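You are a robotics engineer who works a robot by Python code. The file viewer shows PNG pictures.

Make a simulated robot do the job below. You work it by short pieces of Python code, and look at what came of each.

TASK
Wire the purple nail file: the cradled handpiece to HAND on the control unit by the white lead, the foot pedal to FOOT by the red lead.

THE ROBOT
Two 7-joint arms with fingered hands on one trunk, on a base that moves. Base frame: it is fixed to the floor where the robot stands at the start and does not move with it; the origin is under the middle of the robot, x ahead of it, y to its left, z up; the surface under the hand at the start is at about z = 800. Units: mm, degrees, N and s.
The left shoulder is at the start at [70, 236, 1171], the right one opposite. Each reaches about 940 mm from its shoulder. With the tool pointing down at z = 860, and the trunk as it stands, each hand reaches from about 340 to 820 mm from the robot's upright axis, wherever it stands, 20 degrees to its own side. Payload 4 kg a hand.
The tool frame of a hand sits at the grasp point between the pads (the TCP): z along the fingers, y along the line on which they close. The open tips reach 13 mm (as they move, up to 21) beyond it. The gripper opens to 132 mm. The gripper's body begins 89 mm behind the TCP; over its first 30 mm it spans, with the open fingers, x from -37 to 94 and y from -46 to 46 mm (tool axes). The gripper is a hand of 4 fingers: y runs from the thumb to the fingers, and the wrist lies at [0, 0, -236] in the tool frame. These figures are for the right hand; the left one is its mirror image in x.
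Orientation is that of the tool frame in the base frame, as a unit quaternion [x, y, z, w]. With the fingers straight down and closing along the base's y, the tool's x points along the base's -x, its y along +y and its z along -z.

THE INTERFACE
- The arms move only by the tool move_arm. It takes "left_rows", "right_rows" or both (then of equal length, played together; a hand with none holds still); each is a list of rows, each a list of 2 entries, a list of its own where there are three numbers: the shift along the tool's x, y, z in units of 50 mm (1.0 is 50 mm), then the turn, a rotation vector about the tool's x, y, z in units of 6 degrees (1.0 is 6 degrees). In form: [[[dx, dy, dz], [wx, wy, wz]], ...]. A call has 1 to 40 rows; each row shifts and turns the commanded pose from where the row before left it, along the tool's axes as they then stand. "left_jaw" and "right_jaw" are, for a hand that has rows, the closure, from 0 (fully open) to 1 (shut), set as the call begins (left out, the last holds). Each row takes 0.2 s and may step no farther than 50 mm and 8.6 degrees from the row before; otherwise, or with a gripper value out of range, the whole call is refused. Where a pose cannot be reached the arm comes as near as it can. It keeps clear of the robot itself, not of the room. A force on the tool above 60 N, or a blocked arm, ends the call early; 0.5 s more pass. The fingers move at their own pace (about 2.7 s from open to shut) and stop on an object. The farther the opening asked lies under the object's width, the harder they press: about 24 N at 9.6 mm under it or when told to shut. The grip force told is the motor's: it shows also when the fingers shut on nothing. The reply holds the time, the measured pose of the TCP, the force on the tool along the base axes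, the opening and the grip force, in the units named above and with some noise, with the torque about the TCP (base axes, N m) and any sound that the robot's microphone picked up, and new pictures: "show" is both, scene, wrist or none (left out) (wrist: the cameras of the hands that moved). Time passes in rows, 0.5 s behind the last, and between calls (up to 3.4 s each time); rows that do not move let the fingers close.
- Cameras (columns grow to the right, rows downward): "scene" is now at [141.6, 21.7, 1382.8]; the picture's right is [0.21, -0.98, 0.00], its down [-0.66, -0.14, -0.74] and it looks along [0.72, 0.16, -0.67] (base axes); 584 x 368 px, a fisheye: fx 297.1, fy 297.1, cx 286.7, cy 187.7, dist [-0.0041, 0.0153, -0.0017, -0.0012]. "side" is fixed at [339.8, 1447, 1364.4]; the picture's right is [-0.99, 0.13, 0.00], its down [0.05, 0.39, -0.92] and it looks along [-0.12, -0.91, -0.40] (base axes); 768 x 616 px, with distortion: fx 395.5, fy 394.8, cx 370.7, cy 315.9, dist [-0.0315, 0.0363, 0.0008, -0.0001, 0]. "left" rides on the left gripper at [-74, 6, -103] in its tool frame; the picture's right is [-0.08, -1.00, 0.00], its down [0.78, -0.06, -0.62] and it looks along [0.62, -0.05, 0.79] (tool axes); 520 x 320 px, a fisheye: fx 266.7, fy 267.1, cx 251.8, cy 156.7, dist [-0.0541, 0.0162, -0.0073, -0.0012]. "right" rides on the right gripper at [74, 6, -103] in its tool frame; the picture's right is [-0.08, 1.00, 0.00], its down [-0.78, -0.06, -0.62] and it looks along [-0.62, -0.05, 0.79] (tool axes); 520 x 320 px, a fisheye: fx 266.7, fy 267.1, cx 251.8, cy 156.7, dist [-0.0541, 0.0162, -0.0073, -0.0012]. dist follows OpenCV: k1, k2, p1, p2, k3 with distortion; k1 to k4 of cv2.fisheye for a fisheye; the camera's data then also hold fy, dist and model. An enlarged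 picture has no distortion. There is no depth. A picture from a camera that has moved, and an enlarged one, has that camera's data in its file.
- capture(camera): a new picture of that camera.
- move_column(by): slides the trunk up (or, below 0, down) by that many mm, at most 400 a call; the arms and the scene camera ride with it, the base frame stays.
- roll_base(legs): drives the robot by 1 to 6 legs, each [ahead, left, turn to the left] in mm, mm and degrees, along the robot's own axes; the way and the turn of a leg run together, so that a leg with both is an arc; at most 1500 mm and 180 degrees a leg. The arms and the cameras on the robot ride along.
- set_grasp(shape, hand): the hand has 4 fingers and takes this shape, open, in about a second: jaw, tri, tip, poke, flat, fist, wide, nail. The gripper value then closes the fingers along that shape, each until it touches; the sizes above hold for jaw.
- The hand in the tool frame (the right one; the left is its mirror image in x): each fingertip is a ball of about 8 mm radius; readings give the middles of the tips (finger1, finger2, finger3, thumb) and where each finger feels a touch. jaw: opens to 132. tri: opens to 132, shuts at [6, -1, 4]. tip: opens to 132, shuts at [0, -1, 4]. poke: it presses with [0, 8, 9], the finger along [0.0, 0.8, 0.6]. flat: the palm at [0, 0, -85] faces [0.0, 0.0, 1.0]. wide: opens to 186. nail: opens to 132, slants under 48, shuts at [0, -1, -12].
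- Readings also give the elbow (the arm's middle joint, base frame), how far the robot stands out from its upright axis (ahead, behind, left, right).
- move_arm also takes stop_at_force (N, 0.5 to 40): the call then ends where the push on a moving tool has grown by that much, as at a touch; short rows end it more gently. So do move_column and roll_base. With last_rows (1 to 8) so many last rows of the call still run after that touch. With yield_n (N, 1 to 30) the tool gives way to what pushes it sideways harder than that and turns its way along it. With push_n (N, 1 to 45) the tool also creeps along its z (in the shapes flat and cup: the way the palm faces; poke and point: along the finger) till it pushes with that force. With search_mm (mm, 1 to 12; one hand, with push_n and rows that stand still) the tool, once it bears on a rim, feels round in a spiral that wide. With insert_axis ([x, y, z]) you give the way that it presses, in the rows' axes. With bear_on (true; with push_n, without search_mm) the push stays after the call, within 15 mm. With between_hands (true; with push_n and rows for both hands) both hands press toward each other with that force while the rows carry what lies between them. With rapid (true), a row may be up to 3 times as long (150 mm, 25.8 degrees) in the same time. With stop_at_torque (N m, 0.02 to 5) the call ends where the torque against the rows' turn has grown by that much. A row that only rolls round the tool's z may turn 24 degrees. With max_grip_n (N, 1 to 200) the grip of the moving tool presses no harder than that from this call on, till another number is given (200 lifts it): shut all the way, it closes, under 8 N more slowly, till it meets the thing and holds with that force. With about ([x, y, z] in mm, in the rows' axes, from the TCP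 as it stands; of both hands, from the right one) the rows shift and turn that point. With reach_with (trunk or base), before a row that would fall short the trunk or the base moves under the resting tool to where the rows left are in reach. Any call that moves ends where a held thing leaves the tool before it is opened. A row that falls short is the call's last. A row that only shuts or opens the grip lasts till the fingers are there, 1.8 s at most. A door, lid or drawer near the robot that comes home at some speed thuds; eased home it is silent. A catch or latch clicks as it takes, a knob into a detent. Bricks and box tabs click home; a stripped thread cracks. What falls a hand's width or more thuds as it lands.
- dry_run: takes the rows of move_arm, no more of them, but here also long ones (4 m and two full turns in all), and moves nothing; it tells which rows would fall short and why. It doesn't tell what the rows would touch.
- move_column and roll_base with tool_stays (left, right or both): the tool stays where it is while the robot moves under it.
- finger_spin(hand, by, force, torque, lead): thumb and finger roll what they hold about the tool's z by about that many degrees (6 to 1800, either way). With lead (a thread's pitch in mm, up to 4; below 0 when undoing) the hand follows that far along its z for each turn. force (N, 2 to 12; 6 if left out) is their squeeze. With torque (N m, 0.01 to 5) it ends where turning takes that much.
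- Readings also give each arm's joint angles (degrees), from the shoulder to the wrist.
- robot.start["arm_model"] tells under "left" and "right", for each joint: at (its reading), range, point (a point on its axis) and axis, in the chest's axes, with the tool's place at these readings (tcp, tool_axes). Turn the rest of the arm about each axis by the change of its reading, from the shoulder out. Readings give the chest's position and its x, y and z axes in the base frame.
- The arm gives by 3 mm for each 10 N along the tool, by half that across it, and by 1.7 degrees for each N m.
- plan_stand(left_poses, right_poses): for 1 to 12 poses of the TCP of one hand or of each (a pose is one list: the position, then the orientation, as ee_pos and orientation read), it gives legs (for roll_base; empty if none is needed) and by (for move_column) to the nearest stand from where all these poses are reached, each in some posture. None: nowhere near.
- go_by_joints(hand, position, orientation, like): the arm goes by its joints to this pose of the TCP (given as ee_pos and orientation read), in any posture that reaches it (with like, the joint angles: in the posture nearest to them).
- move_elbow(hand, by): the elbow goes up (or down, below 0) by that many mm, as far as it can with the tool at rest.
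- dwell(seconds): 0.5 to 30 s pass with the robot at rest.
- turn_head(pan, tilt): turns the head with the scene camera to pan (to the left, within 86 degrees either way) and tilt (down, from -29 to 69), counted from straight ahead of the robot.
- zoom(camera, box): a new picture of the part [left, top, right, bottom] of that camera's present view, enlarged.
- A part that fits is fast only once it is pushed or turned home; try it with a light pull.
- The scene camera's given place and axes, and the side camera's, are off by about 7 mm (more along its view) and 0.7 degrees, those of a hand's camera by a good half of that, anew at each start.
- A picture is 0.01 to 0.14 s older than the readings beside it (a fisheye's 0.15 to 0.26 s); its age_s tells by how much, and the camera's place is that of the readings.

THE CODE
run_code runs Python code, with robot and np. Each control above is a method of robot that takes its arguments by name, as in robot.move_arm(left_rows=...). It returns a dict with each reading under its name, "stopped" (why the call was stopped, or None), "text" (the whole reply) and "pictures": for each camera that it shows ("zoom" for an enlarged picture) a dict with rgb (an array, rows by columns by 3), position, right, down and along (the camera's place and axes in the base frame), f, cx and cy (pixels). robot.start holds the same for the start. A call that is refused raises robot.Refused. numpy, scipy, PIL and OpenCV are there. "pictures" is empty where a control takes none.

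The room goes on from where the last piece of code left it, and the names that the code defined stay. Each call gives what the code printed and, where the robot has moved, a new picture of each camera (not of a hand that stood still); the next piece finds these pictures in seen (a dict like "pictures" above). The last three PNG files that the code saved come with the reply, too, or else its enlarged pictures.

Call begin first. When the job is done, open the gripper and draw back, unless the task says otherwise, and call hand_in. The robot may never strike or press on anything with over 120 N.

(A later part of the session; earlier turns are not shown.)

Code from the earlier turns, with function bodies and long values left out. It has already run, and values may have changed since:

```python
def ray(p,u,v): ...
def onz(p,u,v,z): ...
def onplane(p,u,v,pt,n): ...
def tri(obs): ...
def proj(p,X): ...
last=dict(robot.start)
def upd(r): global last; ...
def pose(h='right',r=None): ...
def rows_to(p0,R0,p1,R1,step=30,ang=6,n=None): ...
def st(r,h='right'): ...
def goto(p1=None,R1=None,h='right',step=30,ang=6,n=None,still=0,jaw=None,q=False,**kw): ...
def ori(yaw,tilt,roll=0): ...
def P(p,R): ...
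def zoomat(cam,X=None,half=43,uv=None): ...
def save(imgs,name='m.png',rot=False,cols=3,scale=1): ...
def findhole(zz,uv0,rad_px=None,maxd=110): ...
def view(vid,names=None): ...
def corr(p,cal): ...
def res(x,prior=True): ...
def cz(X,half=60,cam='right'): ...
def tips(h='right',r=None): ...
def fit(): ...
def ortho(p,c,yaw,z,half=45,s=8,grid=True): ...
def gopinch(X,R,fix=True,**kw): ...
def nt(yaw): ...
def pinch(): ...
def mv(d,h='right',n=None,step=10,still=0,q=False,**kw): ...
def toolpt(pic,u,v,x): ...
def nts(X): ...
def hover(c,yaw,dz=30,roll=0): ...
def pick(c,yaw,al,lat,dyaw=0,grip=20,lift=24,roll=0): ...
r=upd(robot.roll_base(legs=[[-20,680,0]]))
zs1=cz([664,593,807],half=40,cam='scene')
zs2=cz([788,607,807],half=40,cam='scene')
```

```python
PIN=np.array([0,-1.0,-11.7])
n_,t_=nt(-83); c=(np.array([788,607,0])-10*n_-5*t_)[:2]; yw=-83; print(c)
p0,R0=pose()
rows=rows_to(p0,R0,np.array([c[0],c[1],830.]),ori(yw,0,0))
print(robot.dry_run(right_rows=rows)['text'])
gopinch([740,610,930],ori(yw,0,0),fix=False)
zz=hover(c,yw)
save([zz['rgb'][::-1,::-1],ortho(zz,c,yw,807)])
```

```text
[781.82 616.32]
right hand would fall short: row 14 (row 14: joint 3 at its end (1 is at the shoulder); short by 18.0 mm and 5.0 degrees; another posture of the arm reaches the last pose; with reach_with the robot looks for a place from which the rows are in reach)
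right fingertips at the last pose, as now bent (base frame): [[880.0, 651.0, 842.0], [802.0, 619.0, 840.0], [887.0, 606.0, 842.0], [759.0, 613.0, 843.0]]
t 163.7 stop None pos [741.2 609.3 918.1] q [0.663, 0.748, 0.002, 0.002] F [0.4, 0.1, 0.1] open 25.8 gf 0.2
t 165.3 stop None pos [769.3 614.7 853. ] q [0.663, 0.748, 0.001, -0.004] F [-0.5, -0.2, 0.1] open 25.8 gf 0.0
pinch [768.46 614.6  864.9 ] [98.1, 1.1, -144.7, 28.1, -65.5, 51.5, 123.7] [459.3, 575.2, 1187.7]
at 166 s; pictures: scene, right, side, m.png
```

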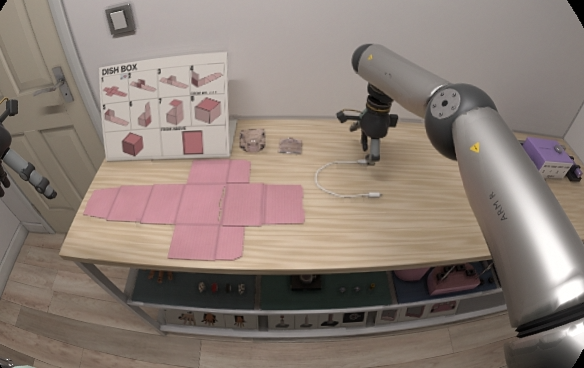

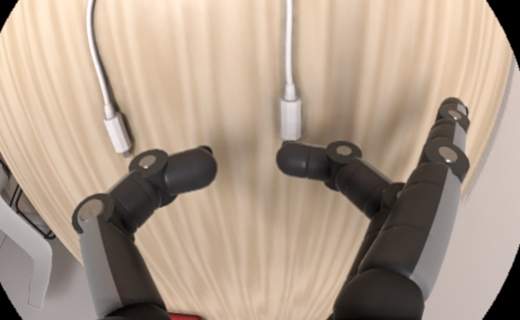

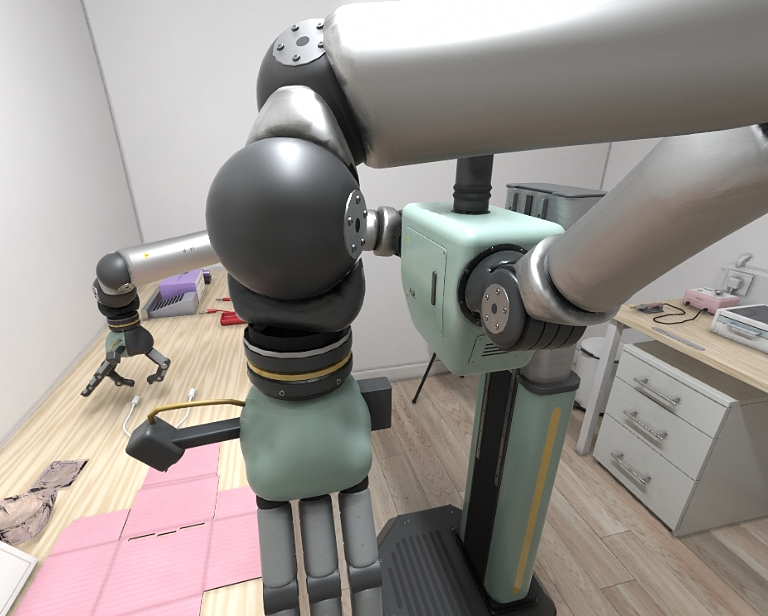

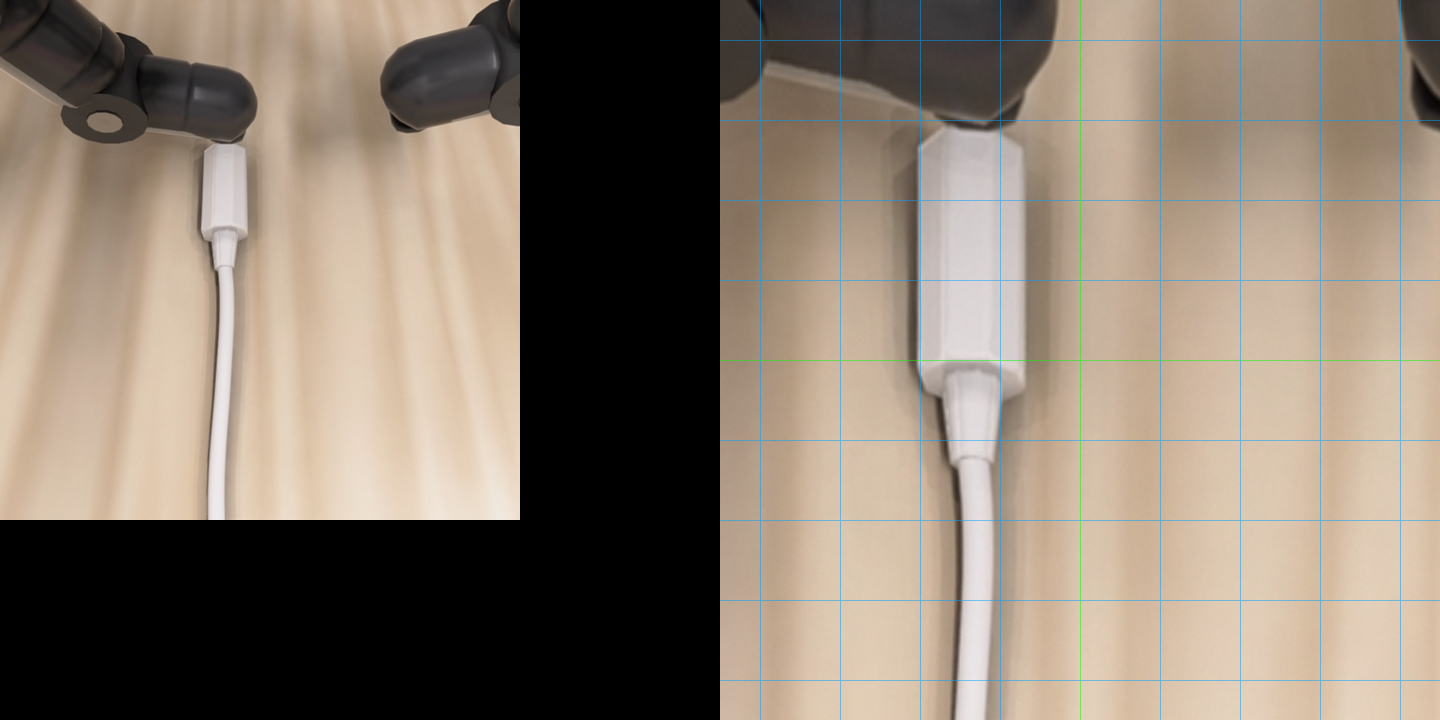

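```python
c=(np.array([c[0],c[1],0])+5.5*n_+13.6*t_)[:2]; print(c)
r=mv([-70,0,50],still=2); print(last['right_joint angles'])
r=upd(robot.roll_base(legs=[[55,0,0]])); print(r['stopped'],r['robot x, y, heading']); st(r)
p0,R0=pose()
print(robot.dry_run(right_rows=rows_to(p0,R0,np.array([c[0],c[1],795.]),ori(yw,0,0),step=10))['text'])
```

```text
[795.99 612.51]
t 169.1 stop None pos [699.6 615.1 903.8] q [0.663, 0.748, 0.001, -0.004] F [-0.4, 0.2, -0.1] open 25.8 gf 0.1
[109.1, 19.7, -122.0, 64.5, -74.3, 27.3, 132.6]
None [77.1, 760.9, 6.1]
t 170.7 stop None pos [754.  622.4 904.5] q [0.663, 0.748, 0.001, -0.004] F [-0.8, 1.0, 0.7] open 25.8 gf 0.1
every row is in reach
right fingertips at the last pose, as now bent (base frame): [[895.0, 647.0, 807.0], [817.0, 614.0, 804.0], [901.0, 601.0, 806.0], [773.0, 608.0, 807.0]]
at 171 s; pictures: scene, right, left, side
```

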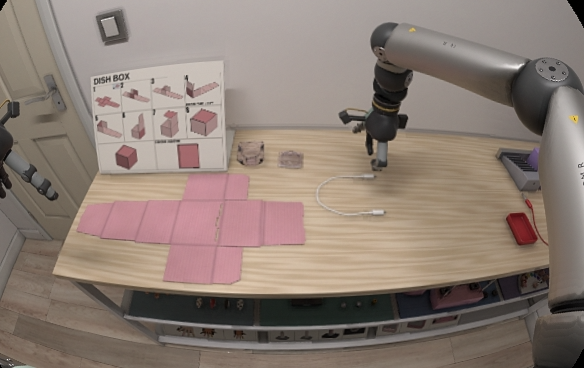

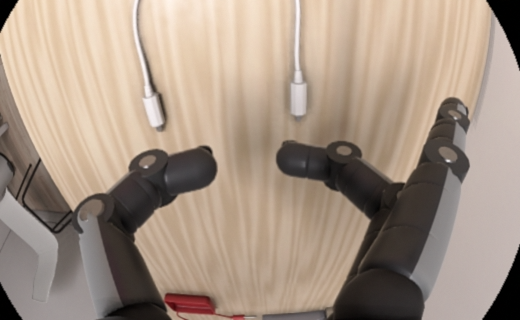

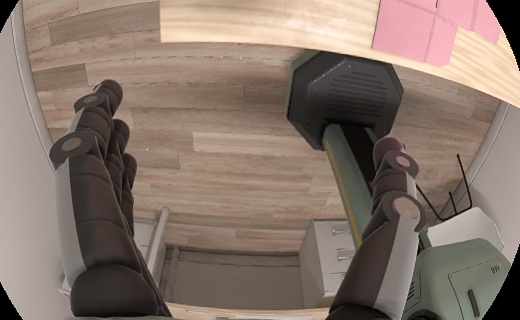

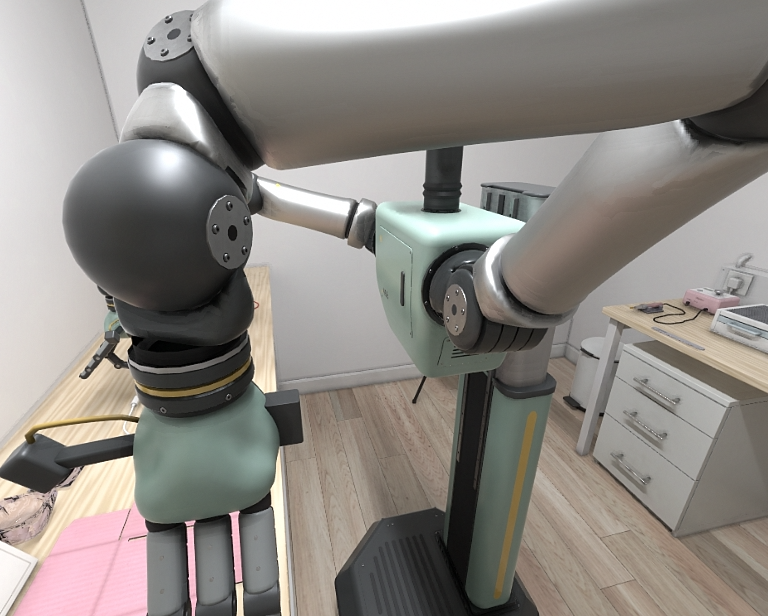

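```python
zz=hover(c,yw)
save([zz['rgb'][::-1,::-1],ortho(zz,c,yw,807)])
```

```text
t 172.0 stop None pos [795.5 612.4 827.1] q [0.663, 0.749, -0.001, 0.001] F [-0.2, 0.4, -1.3] open 25.8 gf 0.0
pinch [794.51 612.51 838.9 ] [98.2, 10.5, -128.4, 42.6, -69.2, 32.0, 124.4] [516.1, 530.5, 1197.9]
at 173 s; pictures: scene, right, side, m.png
```

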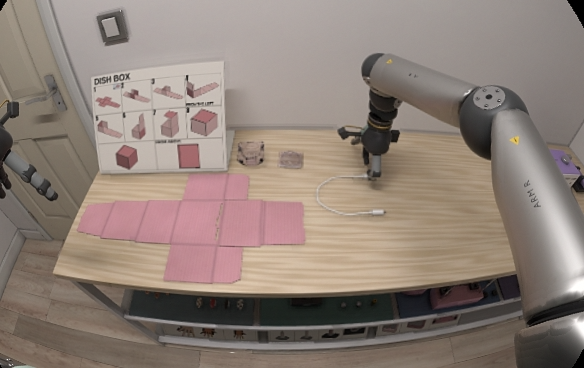

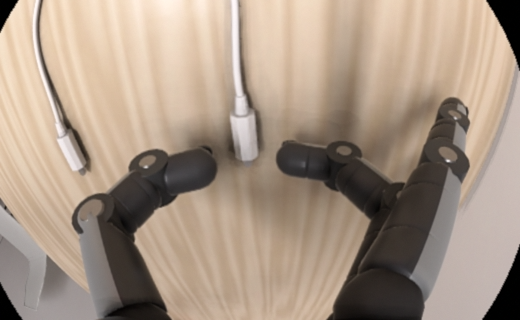

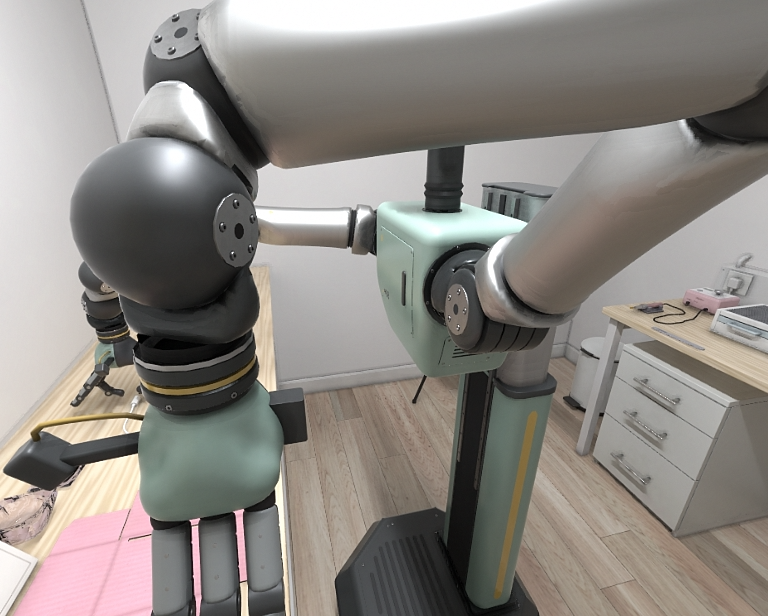

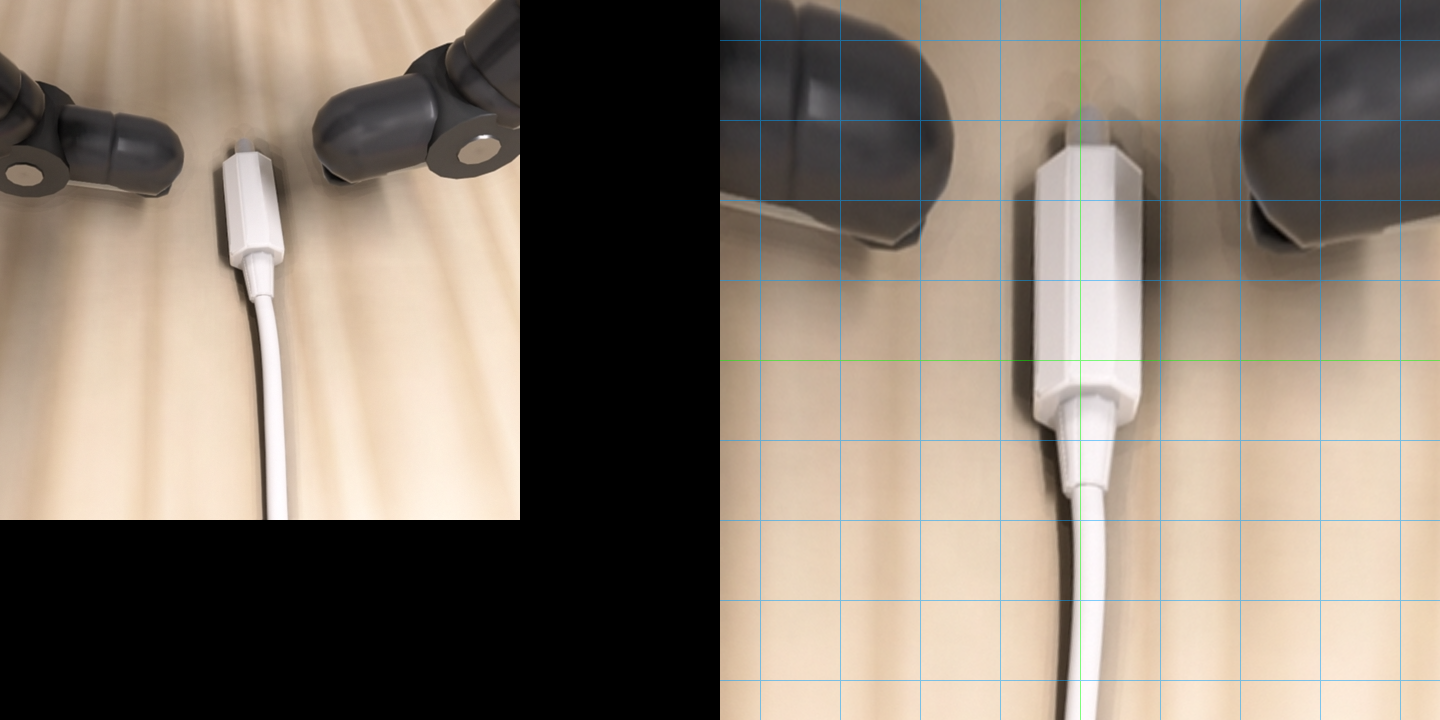

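```python
pick(c,yw,3,-0.9,-0.4,grip=22)
print(last['right_joint angles'])
```

```text
t 174.0 stop None pos [797.4 607.4 810.9] q [0.663, 0.749, -0.001, 0.001] F [-1.2, 0.0, 0.4] open 25.8 gf 0.0
touch [798.71 608.71 809.9 ] stopped in row 11 (right hand): the force on the tool changed by as much as was asked; the commanded pose now lies on the row's line, as far along as the tool got
t 179.4 stop None pos [802.3 608.8 798.8] q [0.663, 0.748, 0.006, 0.007] F [3.2, 0.7, 5.0] open 8.7 gf 5.3
[[22.4, 96.4, -5.5], [0.0, 10.8, -10.2], [-22.8, 95.0, -5.4], [0.5, -15.8, -12.9]]
t 180.7 stop None pos [803.  608.4 799.5] q [0.664, 0.748, 0.008, 0.008] F [2.6, 0.2, 6.1] open 6.8 gf 21.5
[[22.9, 92.4, -5.1], [-0.4, 10.1, -10.5], [-22.4, 94.6, -4.5], [0.3, -14.3, -12.7]] [[23.6, 91.3, 1.3], [0.4, 4.7, -12.5], [-22.7, 94.3, 0.6], [0.0, -8.0, -12.8]]
t 182.3 stop None pos [799.3 607.2 820.6] q [0.664, 0.747, 0.001, -0.002] F [0.3, -0.4, 0.1] open 6.8 gf 22.4
[[22.7, 78.1, 3.9], [-0.4, 10.1, -10.5], [-23.5, 78.6, 3.4], [0.3, -14.3, -12.7]] [None, [-0.3, 4.8, -11.7], None, [-0.2, -8.1, -13.0]]
[96.9, 10.7, -127.7, 40.8, -69.2, 31.7, 123.0]
at 182 s; pictures: scene, right, side, m.png
```

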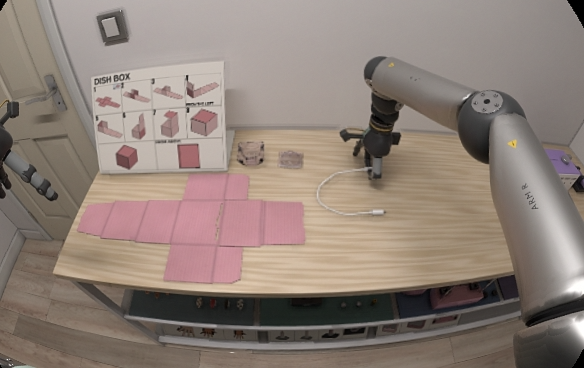

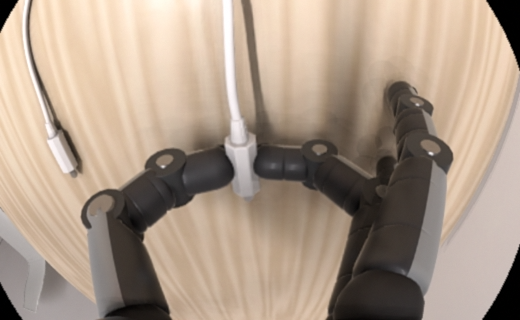

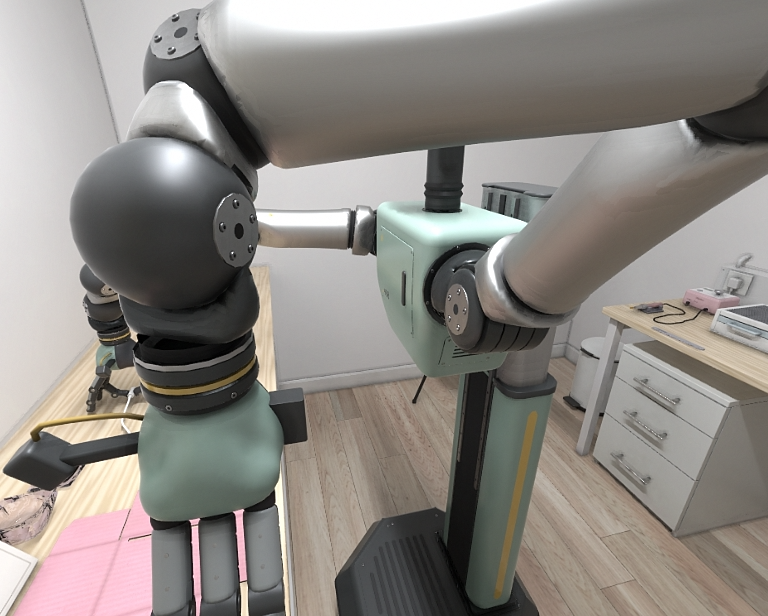

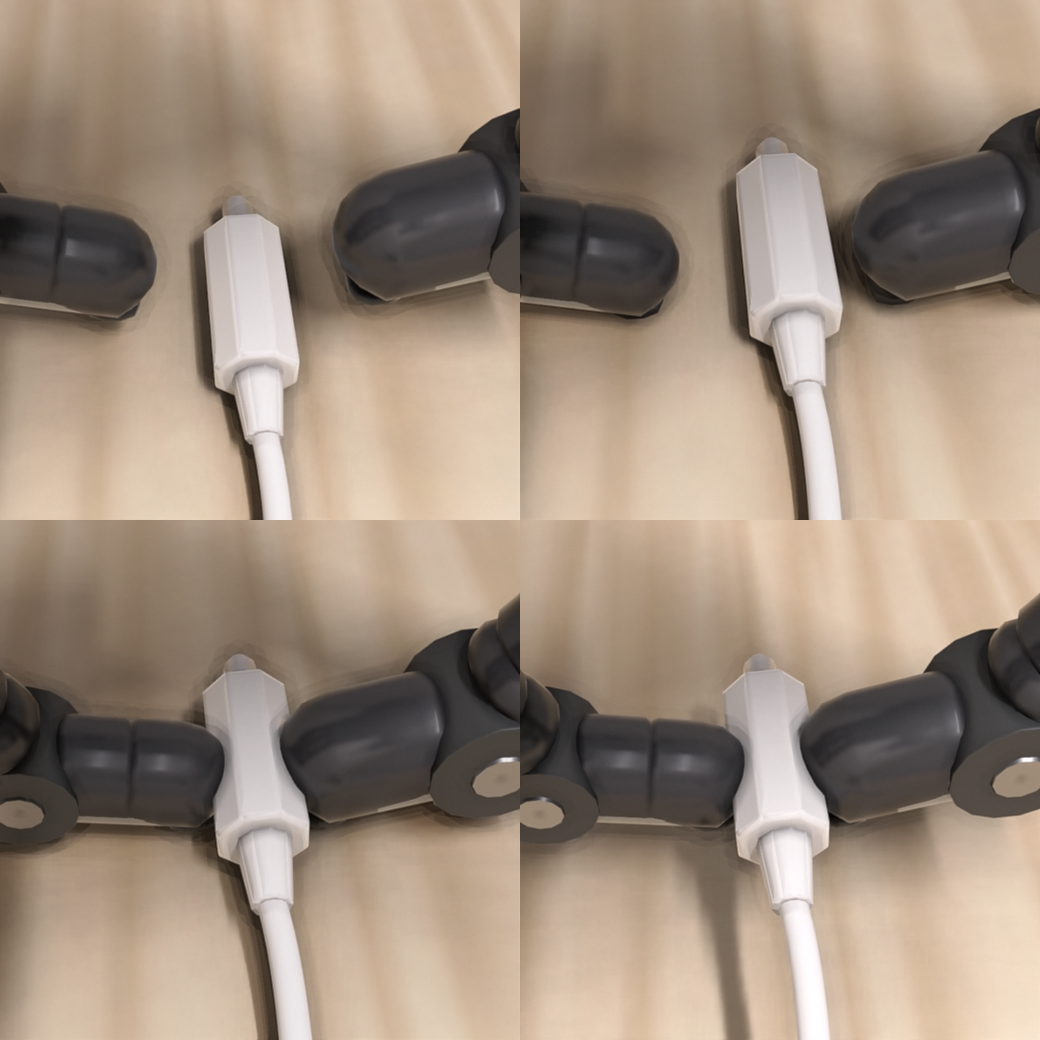

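```python
PIN=np.array([0,-2.0,-11.5])
W0=zoomat('right',uv=(243,160),half=55)
r=gopinch([740,610,920],ori(-70,0,0),fix=False,step=10,ang=3)
r=gopinch([700,610,1020],ori(-30,0,0),fix=False,step=10,ang=3,still=2)
print(last['right_joint angles'])
r=upd(robot.move_column(by=100)); st(r)
z_=cz([690,610,950],half=100,cam='scene')
save([z_,zoomat('right',uv=(243,160),half=55)['rgb'][::-1,::-1]])
```

```text
t 185.0 stop None pos [740.1 613.3 907.6] q [0.572, 0.82, -0.002, 0.002] F [0.9, 0.6, -0.1] open 6.8 gf 22.0
t 188.7 stop None pos [ 701.6  608.9 1007.2] q [0.261, 0.965, 0.001, 0.0] F [-0.4, 0.5, 0.0] open 6.8 gf 22.2
[126.9, 23.9, -128.0, 81.3, -74.4, 35.9, 87.4]
t 190.9 stop None pos [ 703.  611. 1108.] q [0.262, 0.965, 0.001, 0.0] F [-0.1, -0.2, 0.4] open 6.3 gf 21.8
at 192 s; pictures: scene, right, left, side, m.png
```

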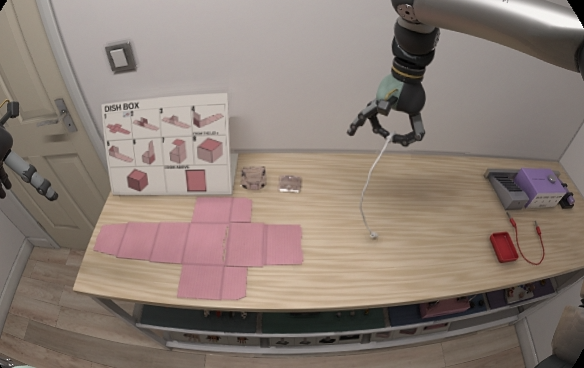

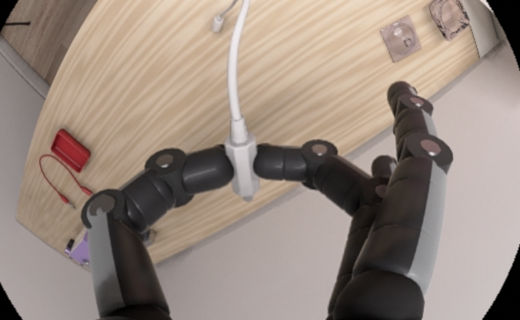

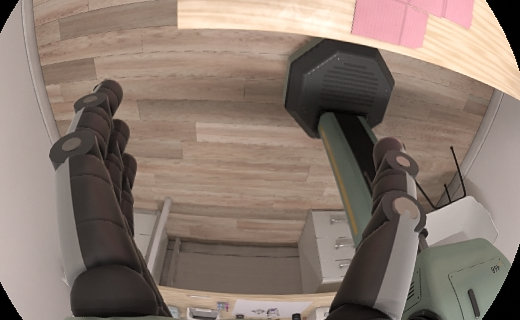

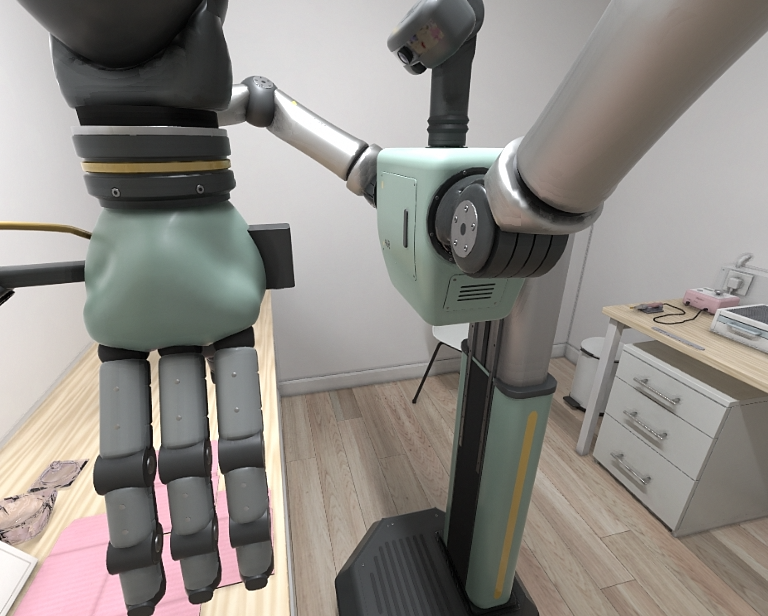

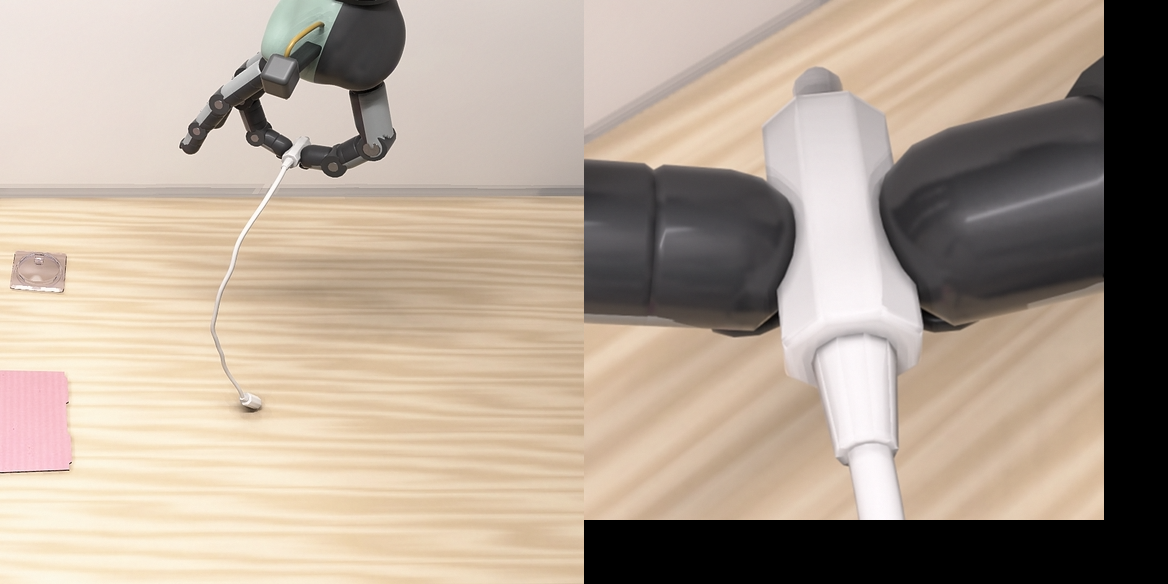

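```python
r=gopinch(pinch(),ori(-5,0,0),fix=False,ang=2.5,still=1)
r=upd(robot.move_column(by=110)); st(r)
upd(robot.dwell(seconds=2))
r=upd(robot.roll_base(legs=[[-12,-675,0]])); print(r['stopped'],r['robot x, y, heading']); st(r)
upd(robot.dwell(seconds=2))
r=upd(robot.turn_head(pan=-22,tilt=52))
print(last['right_joint angles'],last['right_elbow'])
z_=cz([700,-60,1000],half=120,cam='side')
save([z_,zoomat('right',uv=(243,160),half=55)['rgb'][::-1,::-1]])
```

```text
t 194.4 stop None pos [ 699.8  610.7 1108.4] q [0.045, 0.999, -0.001, -0.001] F [0.1, 0.4, 0.6] open 6.3 gf 22.2
t 196.6 stop None pos [ 700.1  611.4 1217.6] q [0.041, 0.999, -0.001, -0.001] F [-0.5, -0.1, -0.5] open 6.3 gf 21.7
None [132.9, 104.5, 5.7]
t 203.2 stop None pos [ 753.8  -50.1 1219.2] q [0.043, 0.999, -0.001, 0.0] F [0.2, -0.2, -0.3] open 6.3 gf 21.9
[129.2, 22.8, -131.9, 82.9, -70.4, 38.2, 64.0] [504.0, -213.8, 1571.6]
at 209 s; pictures: scene, right, left, side, m.png
```

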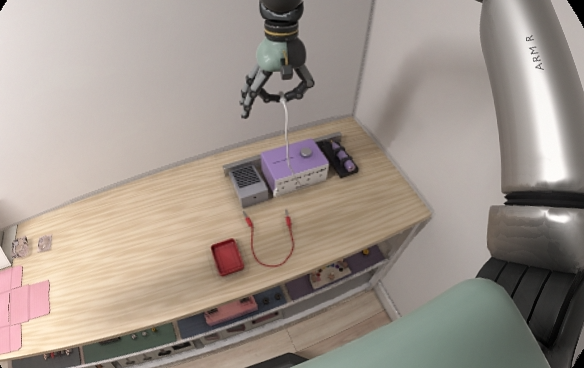

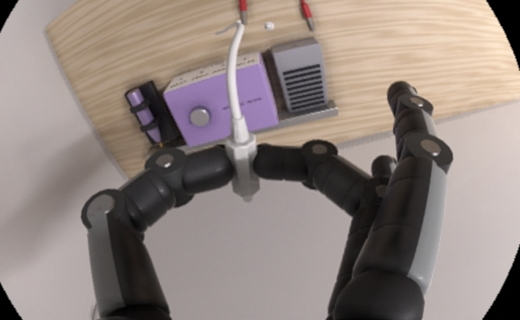

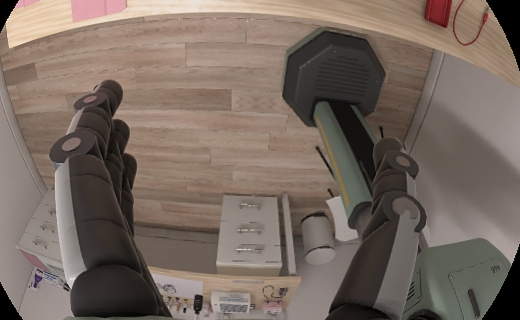

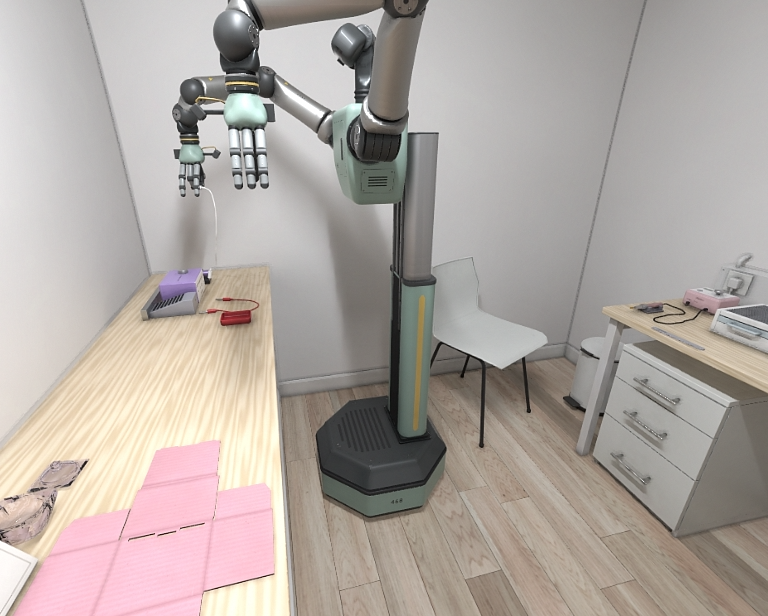

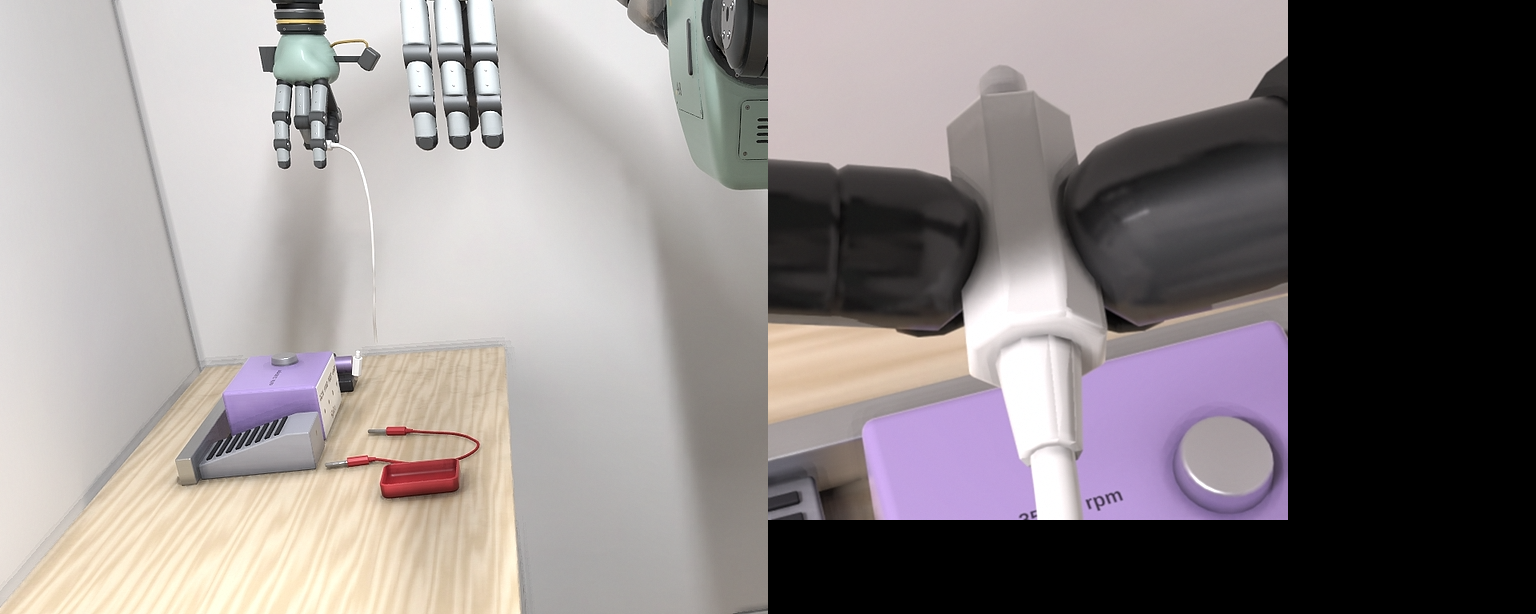

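```python
r=gopinch([775,-290,pinch()[2]],ori(5,0,0),fix=False,step=10,still=2)
print(last['right_joint angles'],last['right_elbow'])
upd(robot.dwell(seconds=3))
g=pinch()+[-40,30,-340]
za=cz(g,half=45,cam='scene'); zb=cz(g,half=45,cam='side')
save([za,zb])
```

```text
t 219.6 stop None pos [ 773.4 -288.8 1219.2] q [-0.044, 0.999, 0.002, -0.002] F [-0.7, -0.2, -0.1] open 6.2 gf 22.1
[131.3, 37.0, -147.6, 68.1, -75.1, 40.4, 20.4] [474.3, -301.0, 1548.4]
at 226 s; pictures: scene, right, side, m.png
```

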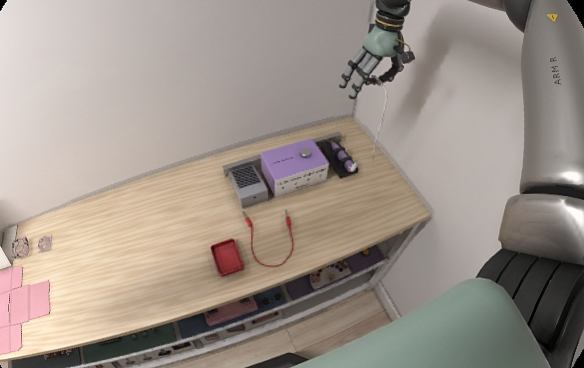

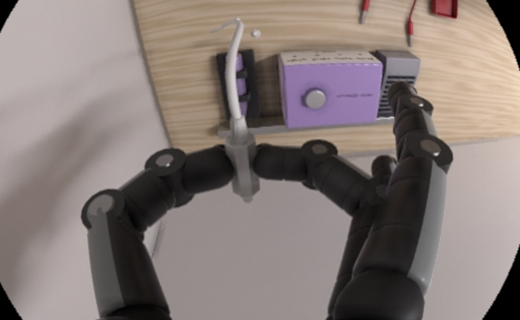

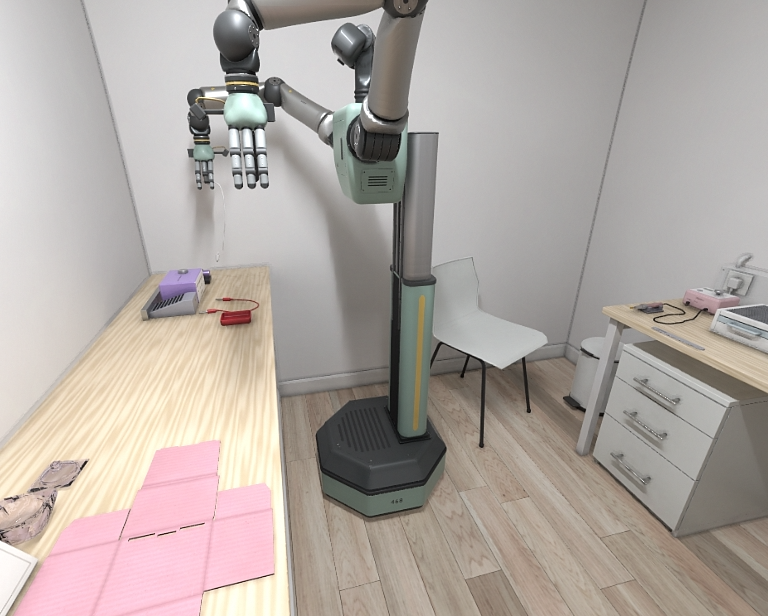

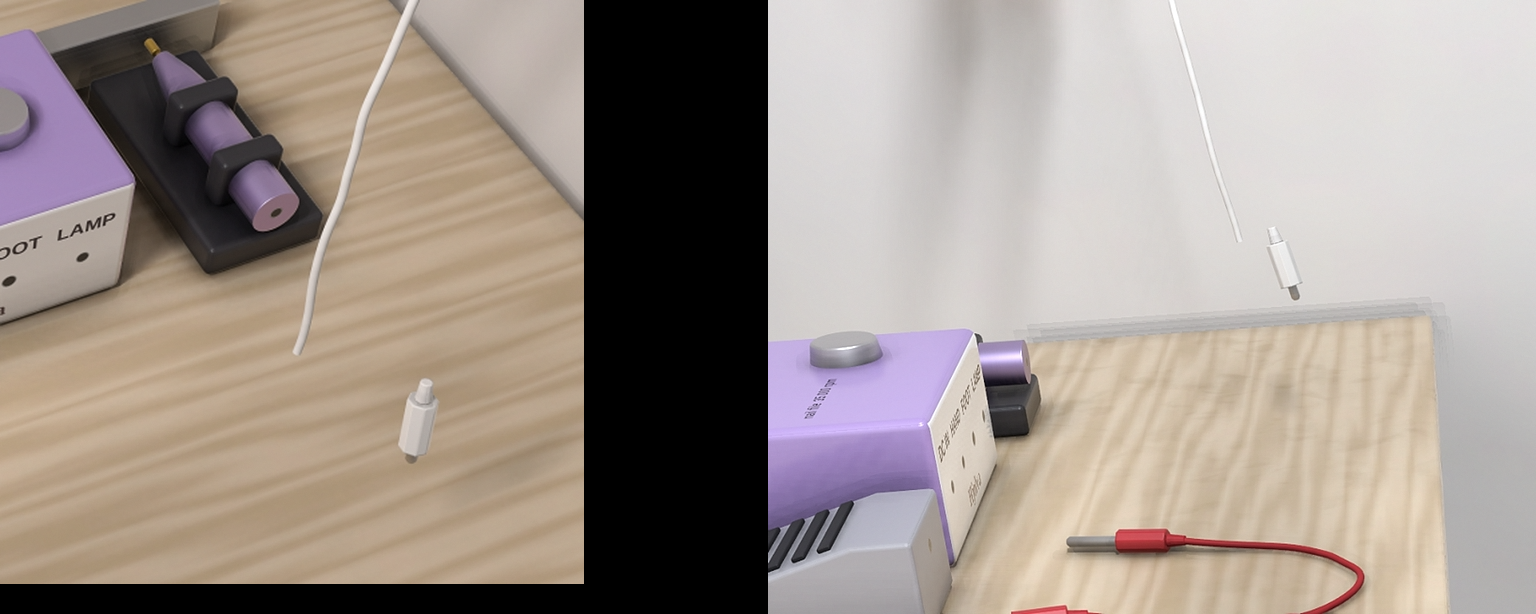

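```python
upd(robot.dwell(seconds=25))
ims=[]
for i in range(3):
    ims.append(cz(g,half=45,cam='scene')); upd(robot.dwell(seconds=0.5))
save(ims)
```

```text
at 261 s; pictures: scene, side, m.png
```

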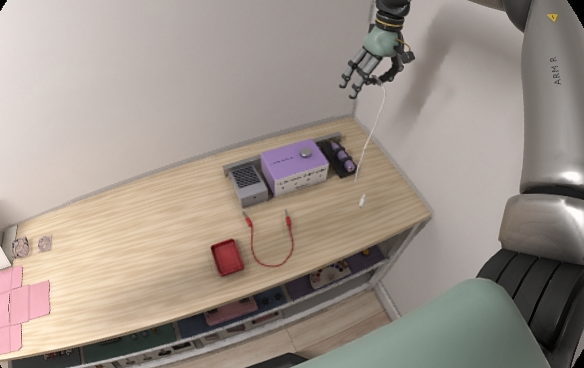

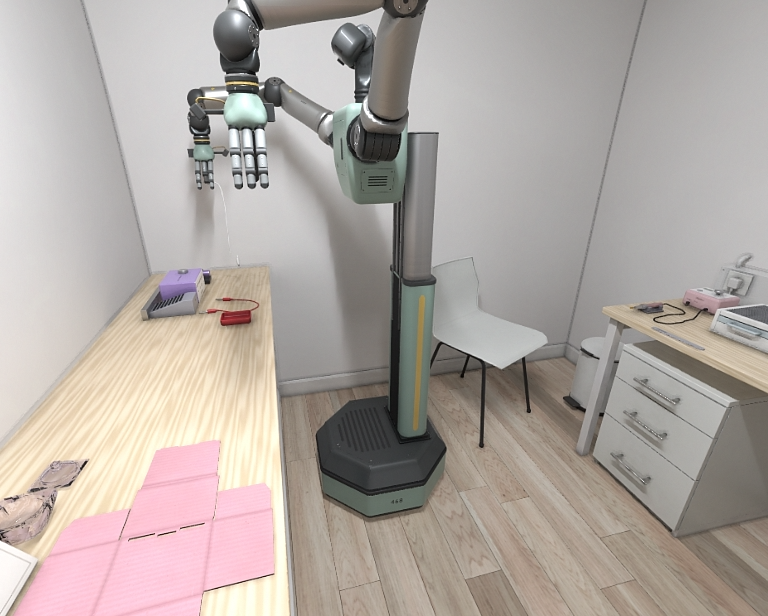

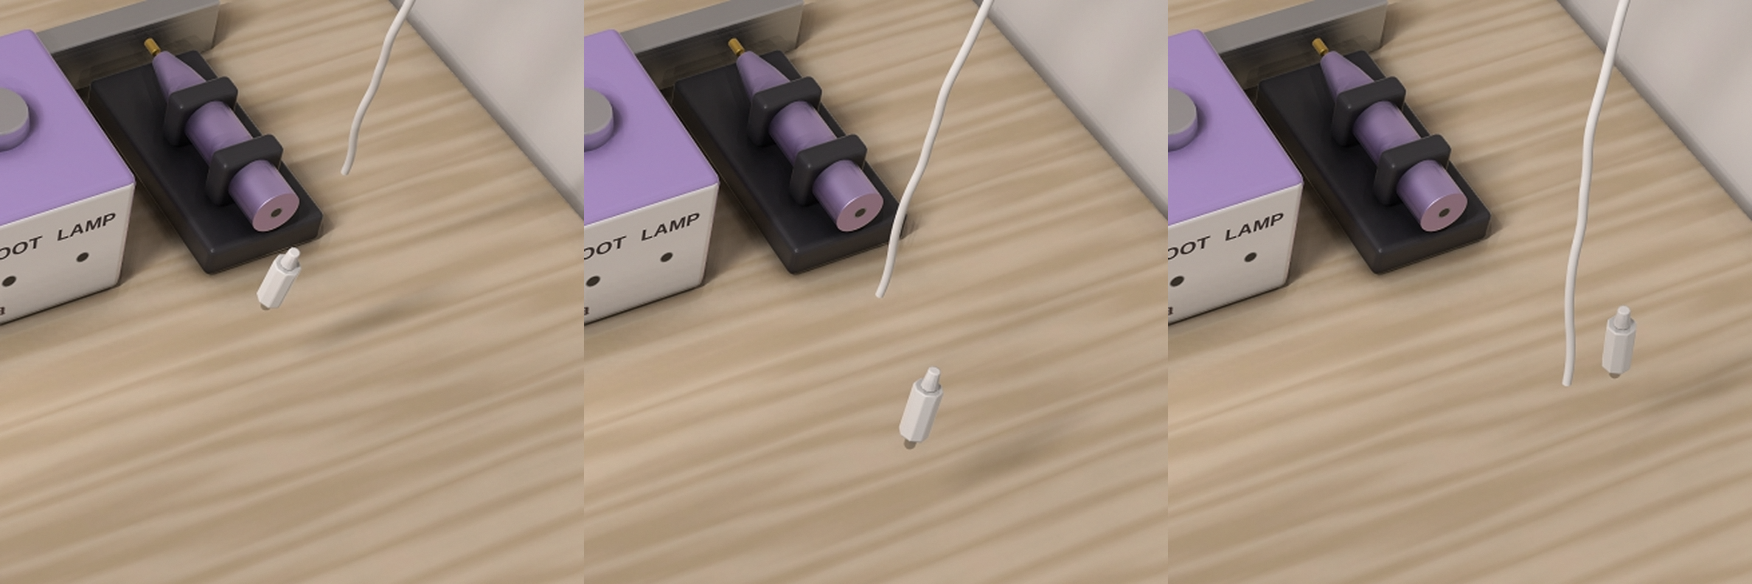

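```python
print(tri([(za,412,460),(zb,1296-768,297)]))
r=upd(robot.move_column(by=-60)); st(r)
for i in range(2):
    r=mv([0,0,-8],step=2,still=8)
g=np.array([720,-285,830.])
za=cz(g,half=45,cam='scene'); zb=cz(g,half=45,cam='side')
save([za,zb])
```

```text
(array([ 642.37, -284.59,  884.36]), array([7.96, 7.96]))
t 266.6 stop None pos [ 773.7 -288.2 1159.3] q [-0.044, 0.999, 0.002, -0.002] F [-0.4, 0.5, -0.3] open 6.2 gf 22.1
t 269.3 stop None pos [ 773.6 -288.4 1151.7] q [-0.044, 0.999, 0.002, -0.002] F [-0.1, -1.1, 0.4] open 6.2 gf 22.2
t 272.2 stop None pos [ 774.4 -288.2 1143.3] q [-0.044, 0.999, 0.002, -0.002] F [-0.2, -0.3, -0.2] open 6.2 gf 22.4
at 275 s; pictures: scene, right, left, side, m.png
```

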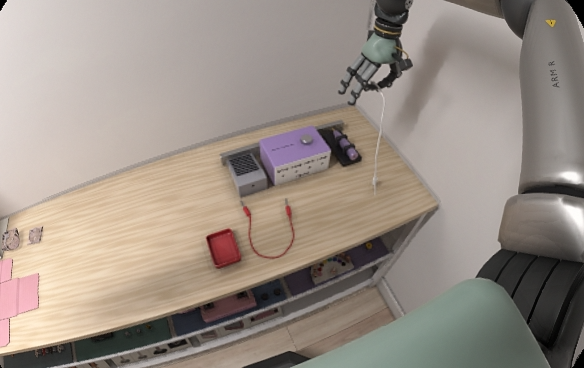

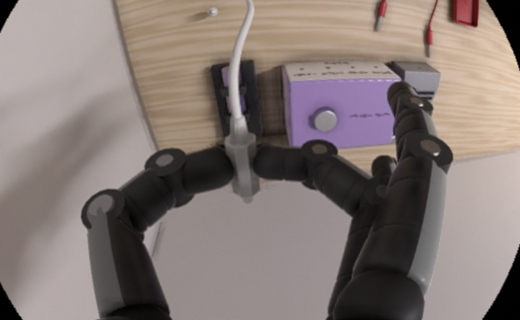

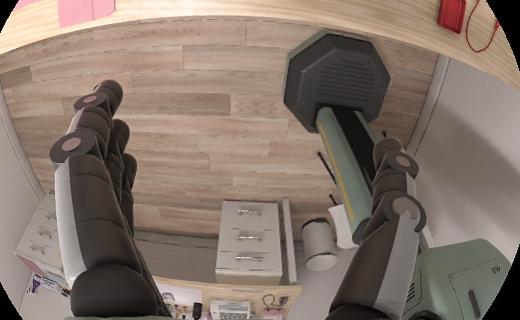

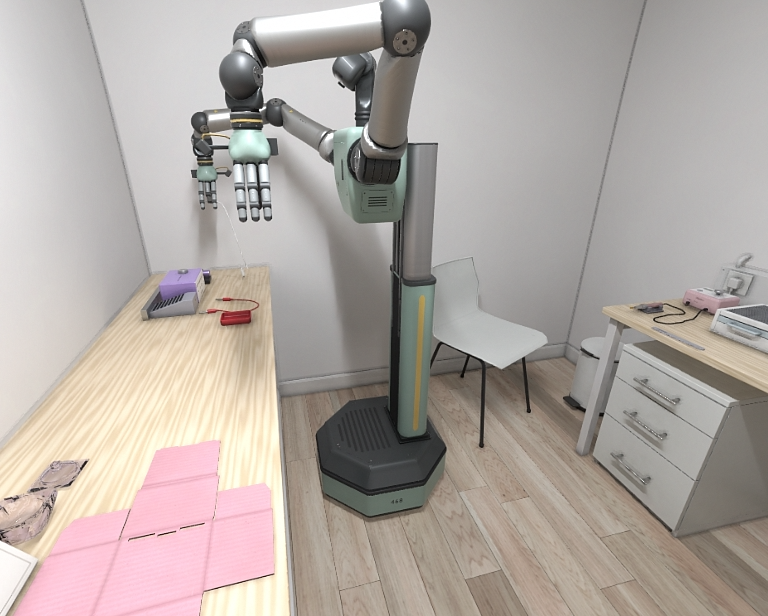

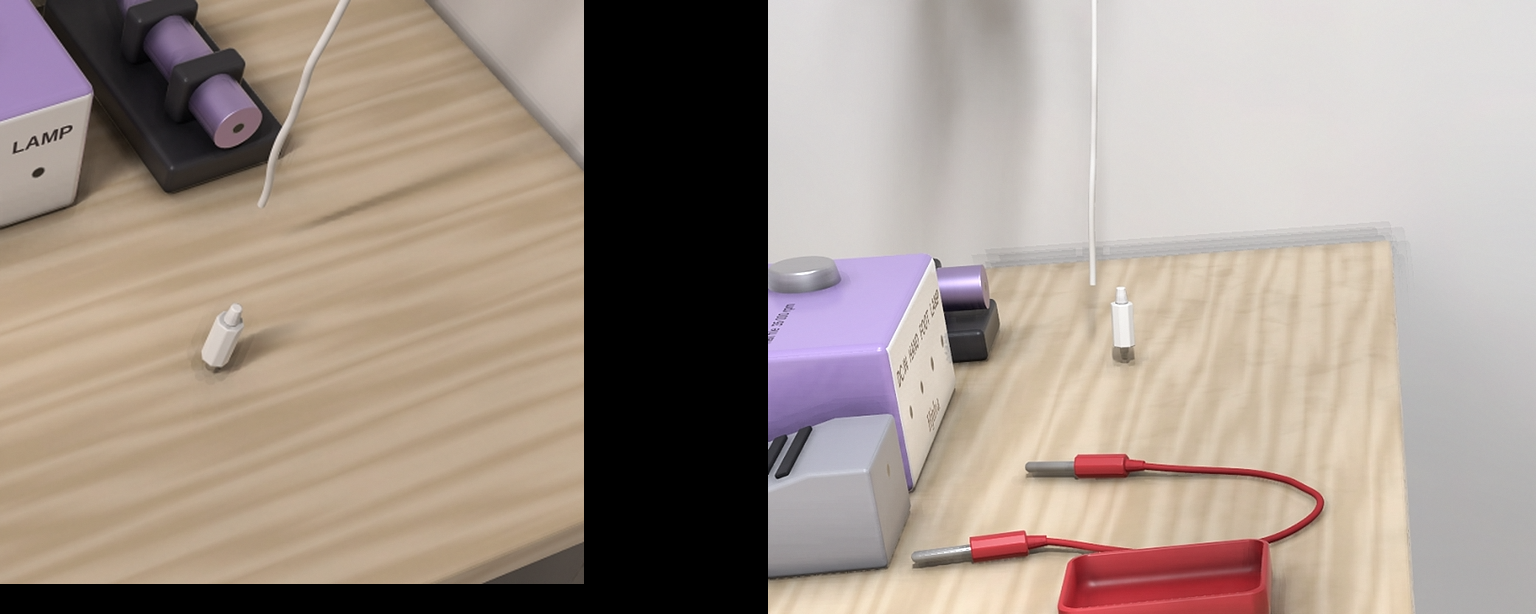

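```python
for i in range(3):
    r=mv([0,0,-4],step=1,still=12)
za=cz(g,half=55,cam='scene'); zb=cz(g,half=45,cam='side')
save([za,zb])
```

```text
t 282.2 stop None pos [ 773.9 -289.3 1138.6] q [-0.044, 0.999, 0.002, -0.002] F [-0.1, -0.2, -0.5] open 6.2 gf 21.8
t 285.9 stop None pos [ 772.9 -289.2 1133. ] q [-0.044, 0.999, 0.002, -0.002] F [-0.5, 0.3, -0.5] open 6.2 gf 21.6
t 289.3 stop None pos [ 774.5 -288.4 1129.2] q [-0.044, 0.999, 0.002, -0.002] F [0.4, -0.4, -0.7] open 6.2 gf 22.4
at 289 s; pictures: scene, right, side, m.png
```

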